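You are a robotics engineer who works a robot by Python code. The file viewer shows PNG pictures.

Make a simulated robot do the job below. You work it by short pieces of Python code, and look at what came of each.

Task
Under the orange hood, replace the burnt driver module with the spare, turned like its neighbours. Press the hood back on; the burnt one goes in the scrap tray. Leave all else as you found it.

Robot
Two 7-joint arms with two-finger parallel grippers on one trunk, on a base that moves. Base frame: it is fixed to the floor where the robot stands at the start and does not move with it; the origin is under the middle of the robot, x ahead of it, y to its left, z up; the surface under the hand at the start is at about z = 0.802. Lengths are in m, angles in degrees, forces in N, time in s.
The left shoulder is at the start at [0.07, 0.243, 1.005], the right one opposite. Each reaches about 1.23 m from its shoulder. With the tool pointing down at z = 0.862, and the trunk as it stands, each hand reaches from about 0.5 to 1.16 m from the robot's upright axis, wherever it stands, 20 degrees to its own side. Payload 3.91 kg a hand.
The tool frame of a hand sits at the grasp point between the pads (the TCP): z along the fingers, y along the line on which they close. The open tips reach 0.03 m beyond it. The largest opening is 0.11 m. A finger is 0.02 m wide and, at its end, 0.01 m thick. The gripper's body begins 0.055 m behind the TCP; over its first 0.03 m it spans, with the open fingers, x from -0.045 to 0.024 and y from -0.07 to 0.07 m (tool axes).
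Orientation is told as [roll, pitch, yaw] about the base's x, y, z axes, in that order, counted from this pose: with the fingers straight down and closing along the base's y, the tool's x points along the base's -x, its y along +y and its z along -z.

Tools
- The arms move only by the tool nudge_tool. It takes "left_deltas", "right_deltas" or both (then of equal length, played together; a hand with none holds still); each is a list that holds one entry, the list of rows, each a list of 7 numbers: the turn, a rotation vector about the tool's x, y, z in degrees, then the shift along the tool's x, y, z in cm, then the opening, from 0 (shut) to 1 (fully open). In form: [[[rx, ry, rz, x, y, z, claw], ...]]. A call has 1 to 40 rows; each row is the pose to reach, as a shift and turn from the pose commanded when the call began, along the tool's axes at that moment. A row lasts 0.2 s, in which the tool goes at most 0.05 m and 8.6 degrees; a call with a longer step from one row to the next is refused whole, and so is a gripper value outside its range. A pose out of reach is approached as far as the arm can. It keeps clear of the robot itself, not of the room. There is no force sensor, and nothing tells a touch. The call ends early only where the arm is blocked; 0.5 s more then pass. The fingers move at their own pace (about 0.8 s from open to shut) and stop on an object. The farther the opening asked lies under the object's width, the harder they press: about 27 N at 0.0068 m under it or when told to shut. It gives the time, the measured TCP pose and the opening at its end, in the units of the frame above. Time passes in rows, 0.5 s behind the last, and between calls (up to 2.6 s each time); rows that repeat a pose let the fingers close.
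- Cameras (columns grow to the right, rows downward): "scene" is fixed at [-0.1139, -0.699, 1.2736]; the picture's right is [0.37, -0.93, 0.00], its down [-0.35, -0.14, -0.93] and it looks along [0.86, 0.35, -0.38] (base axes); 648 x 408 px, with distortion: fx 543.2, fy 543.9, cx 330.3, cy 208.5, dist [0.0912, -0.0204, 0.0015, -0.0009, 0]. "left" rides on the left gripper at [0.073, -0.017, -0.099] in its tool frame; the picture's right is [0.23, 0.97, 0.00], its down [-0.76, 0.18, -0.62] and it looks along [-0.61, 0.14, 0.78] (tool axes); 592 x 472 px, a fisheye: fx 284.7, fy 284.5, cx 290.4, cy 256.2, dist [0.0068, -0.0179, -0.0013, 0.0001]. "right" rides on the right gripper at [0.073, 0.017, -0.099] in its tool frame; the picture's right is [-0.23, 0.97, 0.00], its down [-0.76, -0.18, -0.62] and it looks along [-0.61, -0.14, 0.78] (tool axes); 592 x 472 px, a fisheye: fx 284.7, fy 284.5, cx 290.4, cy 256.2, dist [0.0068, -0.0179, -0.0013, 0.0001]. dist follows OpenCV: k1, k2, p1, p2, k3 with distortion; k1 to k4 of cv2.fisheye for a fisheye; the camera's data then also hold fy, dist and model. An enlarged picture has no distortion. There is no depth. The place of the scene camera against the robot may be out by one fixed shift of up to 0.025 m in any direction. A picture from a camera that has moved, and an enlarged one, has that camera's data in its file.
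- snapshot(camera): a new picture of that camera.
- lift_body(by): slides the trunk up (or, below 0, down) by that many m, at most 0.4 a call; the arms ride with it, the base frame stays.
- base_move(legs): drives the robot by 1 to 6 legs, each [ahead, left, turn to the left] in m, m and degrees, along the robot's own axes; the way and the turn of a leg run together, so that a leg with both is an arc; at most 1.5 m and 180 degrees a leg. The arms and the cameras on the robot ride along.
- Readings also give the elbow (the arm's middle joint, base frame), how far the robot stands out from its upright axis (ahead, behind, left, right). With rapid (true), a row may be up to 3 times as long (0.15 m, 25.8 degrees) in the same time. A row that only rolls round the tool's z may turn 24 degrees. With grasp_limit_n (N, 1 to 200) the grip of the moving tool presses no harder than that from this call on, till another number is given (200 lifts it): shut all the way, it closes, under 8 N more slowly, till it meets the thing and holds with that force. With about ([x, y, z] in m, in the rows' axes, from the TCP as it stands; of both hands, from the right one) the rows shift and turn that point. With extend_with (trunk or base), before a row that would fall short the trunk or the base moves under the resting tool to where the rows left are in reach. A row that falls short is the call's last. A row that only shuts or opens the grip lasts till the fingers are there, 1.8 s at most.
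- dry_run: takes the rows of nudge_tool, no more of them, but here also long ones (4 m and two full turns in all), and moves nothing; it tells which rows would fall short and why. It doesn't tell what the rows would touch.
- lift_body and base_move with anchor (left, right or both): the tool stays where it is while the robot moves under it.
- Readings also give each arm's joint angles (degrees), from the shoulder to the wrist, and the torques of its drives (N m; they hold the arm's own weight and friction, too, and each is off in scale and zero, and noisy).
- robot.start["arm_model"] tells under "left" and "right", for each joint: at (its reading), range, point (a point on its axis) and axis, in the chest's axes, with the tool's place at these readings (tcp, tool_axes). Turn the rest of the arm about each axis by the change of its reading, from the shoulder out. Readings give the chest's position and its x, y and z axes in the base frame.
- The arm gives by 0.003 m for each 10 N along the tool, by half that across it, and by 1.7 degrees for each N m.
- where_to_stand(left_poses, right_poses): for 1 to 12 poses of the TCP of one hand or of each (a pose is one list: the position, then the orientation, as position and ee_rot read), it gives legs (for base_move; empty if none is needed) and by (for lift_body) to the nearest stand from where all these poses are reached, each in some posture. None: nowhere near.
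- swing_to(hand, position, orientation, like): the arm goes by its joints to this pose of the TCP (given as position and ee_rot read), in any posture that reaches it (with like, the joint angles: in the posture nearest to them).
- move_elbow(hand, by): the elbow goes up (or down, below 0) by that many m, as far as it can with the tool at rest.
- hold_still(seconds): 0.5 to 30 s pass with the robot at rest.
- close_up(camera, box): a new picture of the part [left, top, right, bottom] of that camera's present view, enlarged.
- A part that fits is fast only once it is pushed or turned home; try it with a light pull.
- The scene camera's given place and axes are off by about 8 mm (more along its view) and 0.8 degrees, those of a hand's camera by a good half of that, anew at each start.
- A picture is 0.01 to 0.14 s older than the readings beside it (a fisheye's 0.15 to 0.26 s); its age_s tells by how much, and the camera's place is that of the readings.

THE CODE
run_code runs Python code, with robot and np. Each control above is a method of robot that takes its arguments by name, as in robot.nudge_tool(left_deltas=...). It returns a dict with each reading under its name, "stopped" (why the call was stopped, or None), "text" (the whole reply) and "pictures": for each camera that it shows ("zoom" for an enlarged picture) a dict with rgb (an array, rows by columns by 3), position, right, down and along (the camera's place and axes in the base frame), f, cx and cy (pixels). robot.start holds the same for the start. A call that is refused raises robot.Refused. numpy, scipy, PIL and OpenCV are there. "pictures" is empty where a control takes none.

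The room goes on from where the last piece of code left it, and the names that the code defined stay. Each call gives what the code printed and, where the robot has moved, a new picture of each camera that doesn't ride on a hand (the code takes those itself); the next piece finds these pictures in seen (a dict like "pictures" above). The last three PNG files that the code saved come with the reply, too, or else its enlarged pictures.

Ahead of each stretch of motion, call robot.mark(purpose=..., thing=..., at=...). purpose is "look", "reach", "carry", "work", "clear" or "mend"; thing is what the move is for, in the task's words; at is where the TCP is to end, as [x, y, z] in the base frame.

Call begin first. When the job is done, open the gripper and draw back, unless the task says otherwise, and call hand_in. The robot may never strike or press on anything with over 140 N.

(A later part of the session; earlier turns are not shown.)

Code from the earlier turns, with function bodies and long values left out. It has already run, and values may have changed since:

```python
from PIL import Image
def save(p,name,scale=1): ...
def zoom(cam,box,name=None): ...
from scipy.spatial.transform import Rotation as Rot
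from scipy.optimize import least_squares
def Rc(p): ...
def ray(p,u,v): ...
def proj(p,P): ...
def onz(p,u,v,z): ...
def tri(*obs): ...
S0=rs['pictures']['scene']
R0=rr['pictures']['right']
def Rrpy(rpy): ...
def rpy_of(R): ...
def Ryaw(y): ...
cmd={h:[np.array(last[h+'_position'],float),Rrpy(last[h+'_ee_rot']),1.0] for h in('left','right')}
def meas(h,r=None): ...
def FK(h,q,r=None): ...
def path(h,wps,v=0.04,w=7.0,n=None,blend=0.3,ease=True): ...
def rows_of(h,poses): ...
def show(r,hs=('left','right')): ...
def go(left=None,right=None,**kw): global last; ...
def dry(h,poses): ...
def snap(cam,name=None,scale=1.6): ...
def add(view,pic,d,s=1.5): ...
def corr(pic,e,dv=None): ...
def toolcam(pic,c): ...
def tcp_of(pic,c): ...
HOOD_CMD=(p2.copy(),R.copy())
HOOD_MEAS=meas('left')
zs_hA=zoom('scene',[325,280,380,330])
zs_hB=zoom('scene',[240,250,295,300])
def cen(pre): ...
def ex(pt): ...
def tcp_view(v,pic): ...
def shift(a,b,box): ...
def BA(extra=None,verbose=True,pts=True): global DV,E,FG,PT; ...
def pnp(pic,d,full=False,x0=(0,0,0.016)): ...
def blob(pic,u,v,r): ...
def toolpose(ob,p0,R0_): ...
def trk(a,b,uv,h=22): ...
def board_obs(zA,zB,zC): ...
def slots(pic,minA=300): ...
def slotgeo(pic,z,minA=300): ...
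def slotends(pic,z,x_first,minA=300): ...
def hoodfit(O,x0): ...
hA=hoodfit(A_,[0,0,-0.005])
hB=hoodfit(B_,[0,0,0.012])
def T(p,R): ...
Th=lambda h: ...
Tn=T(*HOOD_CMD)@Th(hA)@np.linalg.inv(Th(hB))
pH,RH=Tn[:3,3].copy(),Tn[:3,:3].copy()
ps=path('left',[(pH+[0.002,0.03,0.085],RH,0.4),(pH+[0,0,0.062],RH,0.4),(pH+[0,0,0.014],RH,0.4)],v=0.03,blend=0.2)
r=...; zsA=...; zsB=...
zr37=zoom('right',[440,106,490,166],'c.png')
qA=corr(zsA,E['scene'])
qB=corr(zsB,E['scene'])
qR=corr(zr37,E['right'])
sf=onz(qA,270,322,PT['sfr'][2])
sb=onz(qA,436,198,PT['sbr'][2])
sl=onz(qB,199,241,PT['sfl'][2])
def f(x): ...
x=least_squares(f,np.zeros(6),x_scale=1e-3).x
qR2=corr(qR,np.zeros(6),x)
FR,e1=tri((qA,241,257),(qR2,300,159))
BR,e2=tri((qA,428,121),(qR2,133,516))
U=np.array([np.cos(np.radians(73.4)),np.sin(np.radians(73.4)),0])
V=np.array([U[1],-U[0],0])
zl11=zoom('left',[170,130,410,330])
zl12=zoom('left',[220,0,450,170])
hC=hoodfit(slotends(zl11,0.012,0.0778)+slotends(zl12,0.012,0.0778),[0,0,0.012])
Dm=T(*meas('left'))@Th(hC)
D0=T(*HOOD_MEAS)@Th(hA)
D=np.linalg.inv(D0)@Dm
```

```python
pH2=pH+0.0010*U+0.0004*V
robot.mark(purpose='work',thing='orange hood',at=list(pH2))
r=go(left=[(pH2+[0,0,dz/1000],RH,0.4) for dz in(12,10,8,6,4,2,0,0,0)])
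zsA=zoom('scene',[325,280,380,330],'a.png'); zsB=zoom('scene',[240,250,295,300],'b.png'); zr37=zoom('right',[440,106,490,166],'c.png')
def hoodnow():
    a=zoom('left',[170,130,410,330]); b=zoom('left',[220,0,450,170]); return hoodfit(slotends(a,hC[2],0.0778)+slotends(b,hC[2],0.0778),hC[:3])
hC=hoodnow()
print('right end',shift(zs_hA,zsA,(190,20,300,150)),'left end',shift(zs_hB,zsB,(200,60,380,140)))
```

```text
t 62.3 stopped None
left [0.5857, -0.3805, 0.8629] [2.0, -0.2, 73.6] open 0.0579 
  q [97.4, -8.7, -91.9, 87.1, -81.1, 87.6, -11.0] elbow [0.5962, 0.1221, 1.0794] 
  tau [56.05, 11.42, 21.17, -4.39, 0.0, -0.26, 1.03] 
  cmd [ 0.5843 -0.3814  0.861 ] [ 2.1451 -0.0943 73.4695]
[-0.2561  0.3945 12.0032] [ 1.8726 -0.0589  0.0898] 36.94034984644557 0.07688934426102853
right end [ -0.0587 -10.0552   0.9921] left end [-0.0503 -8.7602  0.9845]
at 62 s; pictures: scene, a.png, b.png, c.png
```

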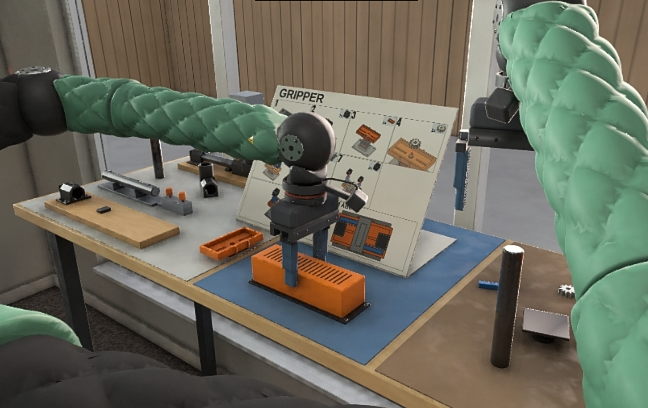

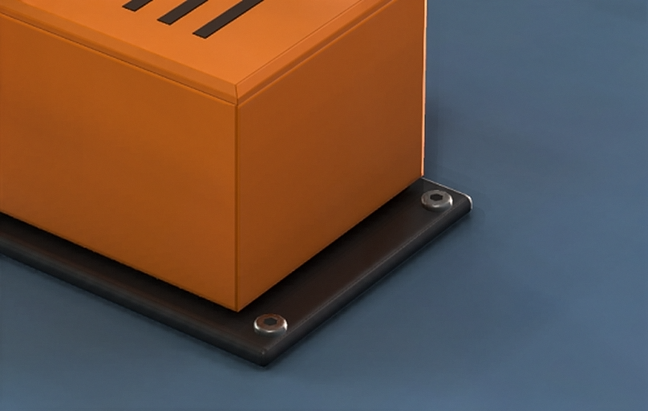

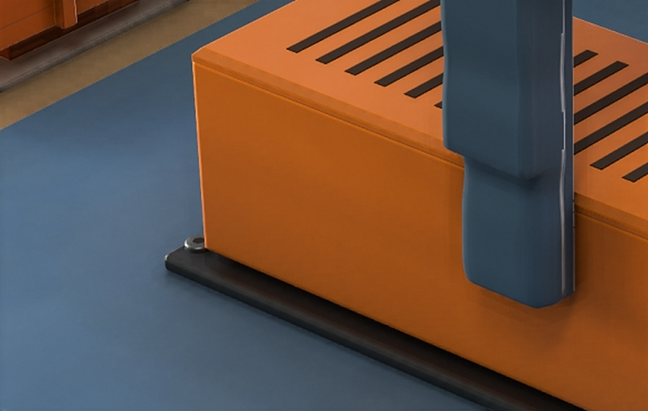

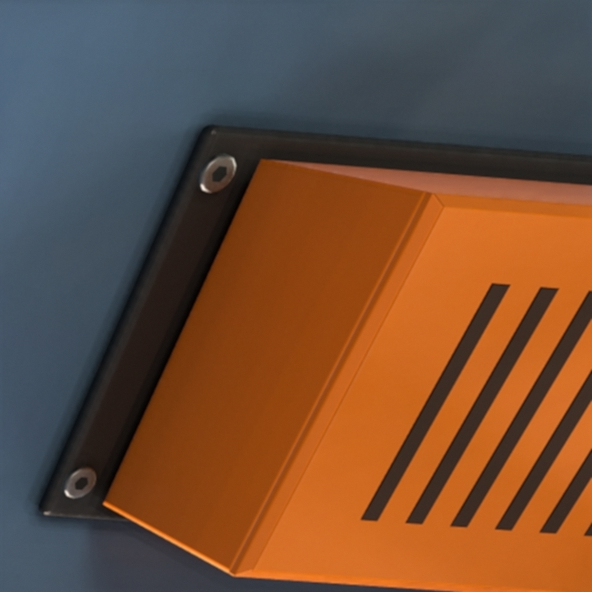

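```python
r=go(left=[(pH2+[0,0,-dz/1000],RH,0.4) for dz in(2,4,6,8,9,9,9)])
zsA=zoom('scene',[325,280,380,330],'a.png'); zsB=zoom('scene',[240,250,295,300],'b.png'); zr37=zoom('right',[440,106,490,166],'c.png')
hC=hoodnow()
print('right end',shift(zs_hA,zsA,(190,20,300,150)),'left end',shift(zs_hB,zsB,(200,60,380,140)))
```

```text
t 63.8 stopped None
left [0.585, -0.3808, 0.8606] [1.6, -0.2, 73.7] open 0.0578 
  q [97.3, -8.9, -92.1, 87.0, -81.5, 87.4, -10.9] elbow [0.5967, 0.1234, 1.0793] 
  tau [44.34, 6.52, 11.37, -4.71, 0.1, -0.81, 0.92] 
  cmd [ 0.5843 -0.3814  0.852 ] [ 2.1451 -0.0943 73.4695]
[-0.2494  0.2911 11.8311] [ 1.547  -0.0946  0.1063] 36.95260348447514 0.10220490167299062
right end [ 0.0397 -0.016   0.998 ] left end [0.0076 0.0404 0.9945]
at 64 s; pictures: scene, a.png, b.png, c.png
```

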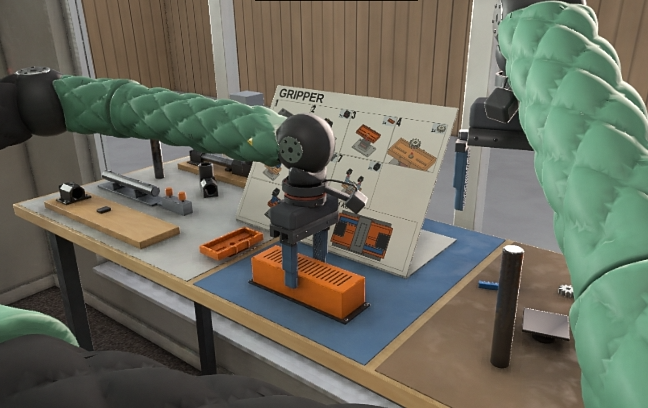

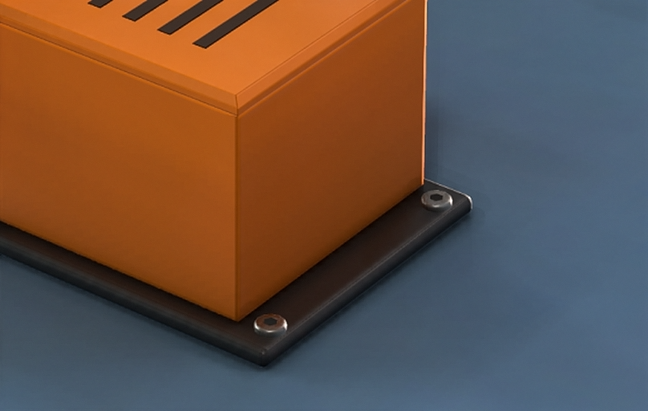

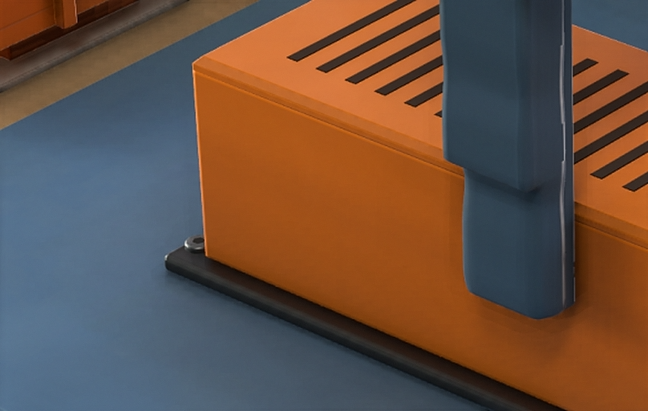

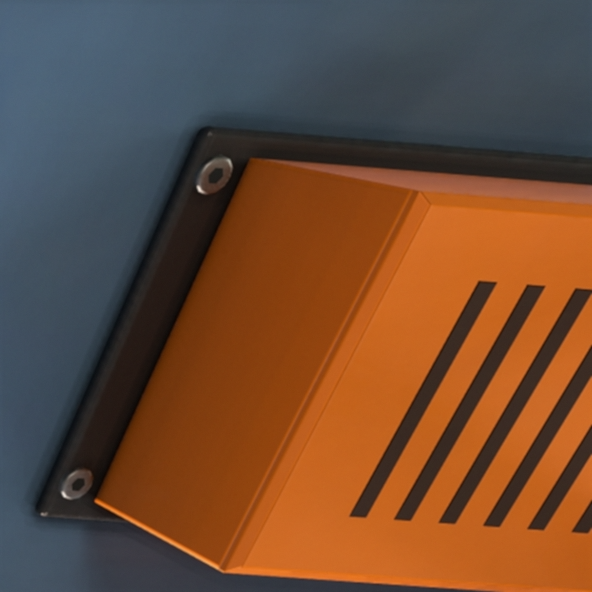

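```python
r=go(left=[(pH2+[0,0,dz/1000],RH,0.4) for dz in(-4,0,1.5,1.5,1.5)])
zsA=zoom('scene',[325,280,380,330],'a.png'); zsB=zoom('scene',[240,250,295,300])
print('right end',shift(zs_hA,zsA,(190,20,300,150)),'left end',shift(zs_hB,zsB,(200,60,380,140)))
```

```text
t 64.9 stopped None
left [0.585, -0.3808, 0.8607] [1.6, -0.2, 73.7] open 0.0578 
  q [97.5, -8.6, -92.0, 87.5, -81.5, 87.4, -10.6] elbow [0.5933, 0.124, 1.0774] 
  tau [58.78, 11.89, 26.09, -3.88, 0.99, -0.04, 1.08] 
  cmd [ 0.5843 -0.3814  0.8625] [ 2.1451 -0.0943 73.4695]
right end [-0.0672 -0.0956  0.9941] left end [-0.0353  0.0296  0.9884]
at 65 s; pictures: scene, a.png
```

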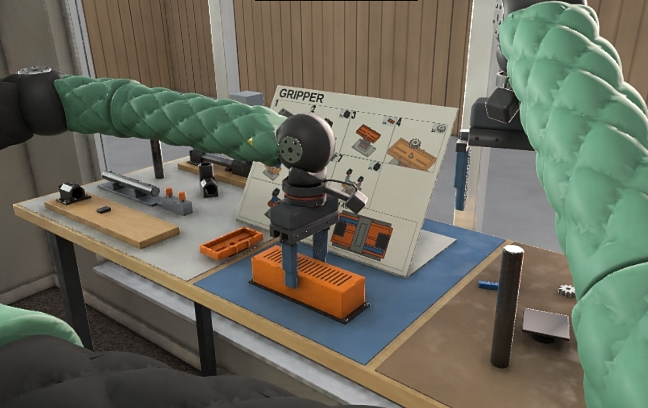

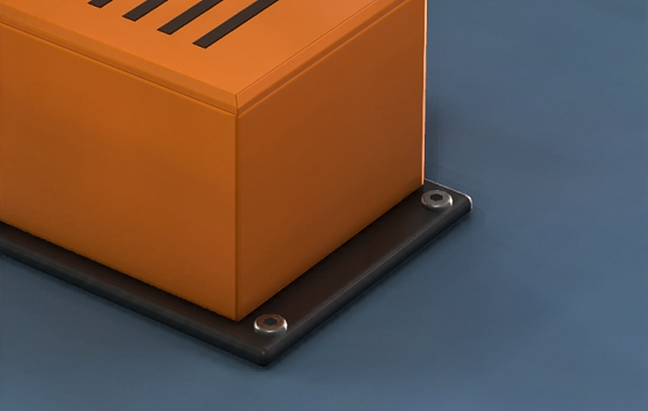

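```python
old=cmd['left']; cmd['left']=[pH2,RH,0.8]
ps=path('left',[(pH2+[0,0,0.07],Ryaw(73.4),1.0),([0.60,-0.22,1.02],Ryaw(60),1.0)],v=0.04)
cmd['left']=old
robot.mark(purpose='clear',thing='orange hood',at=[0.60,-0.22,1.02])
r=go(left=[(pH2,RH,0.65),(pH2,RH,0.8)]+ps)
S9=snap('scene'); zsA=zoom('scene',[325,280,380,330]); zsB=zoom('scene',[240,250,295,300])
print('right end',shift(zs_hA,zsA,(190,20,300,150)),'left end',shift(zs_hB,zsB,(200,60,380,140)))
Image.fromarray(np.vstack([S0['rgb'],S9['rgb']])).save('a.png')
zt=zoom('right',[45,195,140,280],'b.png'); R11=snap('right'); Image.fromarray(np.hstack([R0['rgb'],R11['rgb']])).save('c.png')
```

```text
t 67.8 stopped None
left [0.5979, -0.2217, 1.0214] [0.0, -0.2, 60.0] open 0.1094 
  q [104.4, 8.0, -82.3, 100.6, -74.6, 96.6, -25.5] elbow [0.5938, 0.2826, 1.1481] 
  tau [55.4, 10.04, 19.63, -6.68, 0.11, -0.13, 0.96] 
  cmd [ 0.6  -0.22  1.02] [ 0.  0. 60.]
right end [ 0.0253 -0.0349  0.9932] left end [-0.008   0.0373  0.9905]
at 68 s; pictures: scene, a.png, b.png, c.png
```

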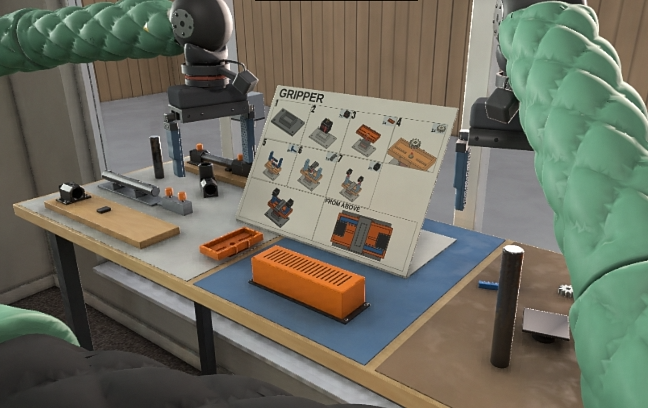

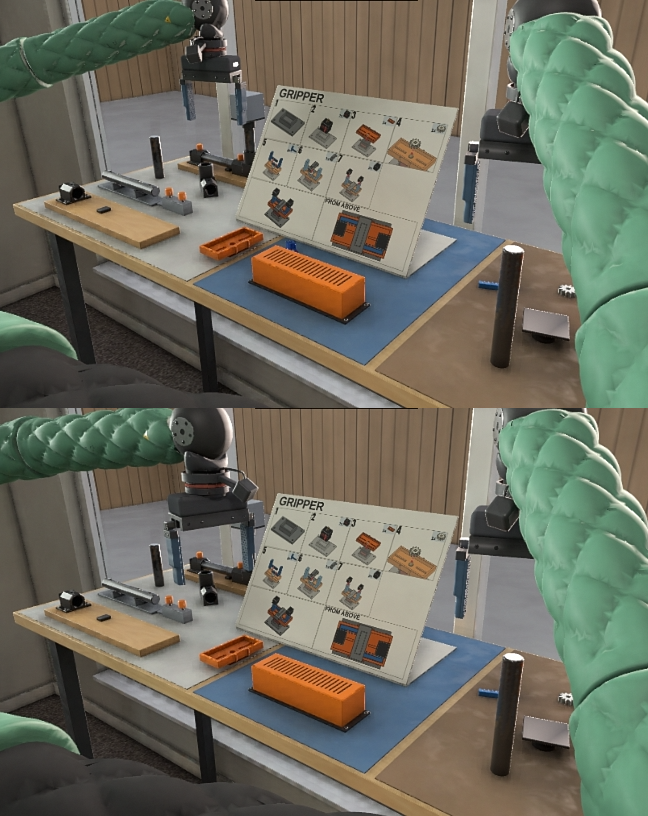

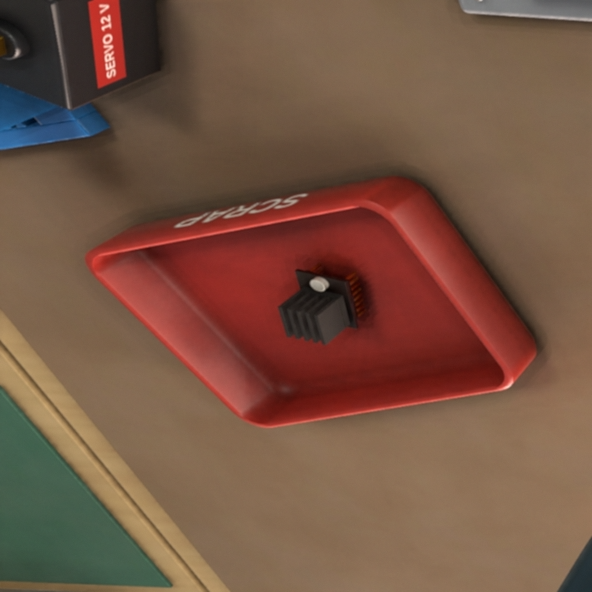

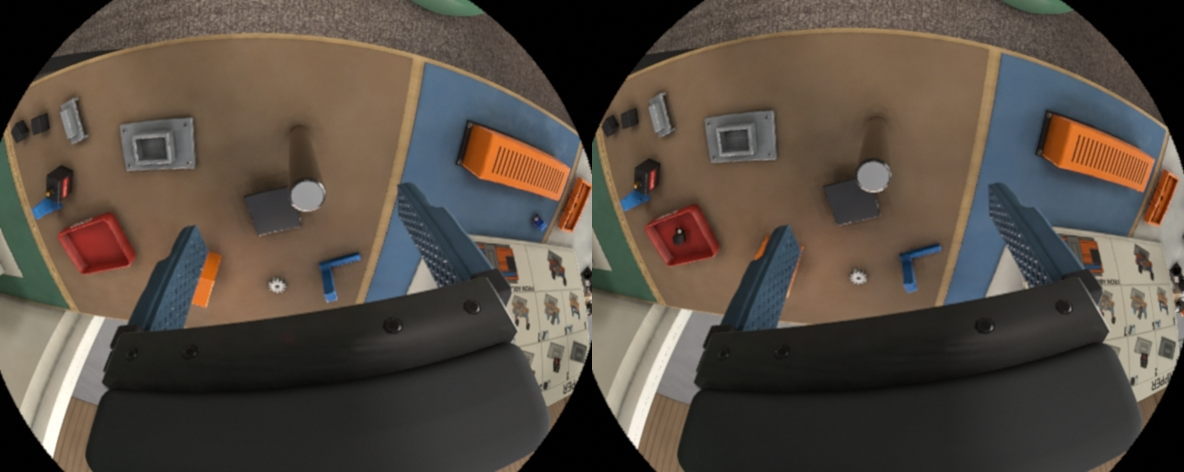

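Request:
hand_in()

```text
Handed in.
```

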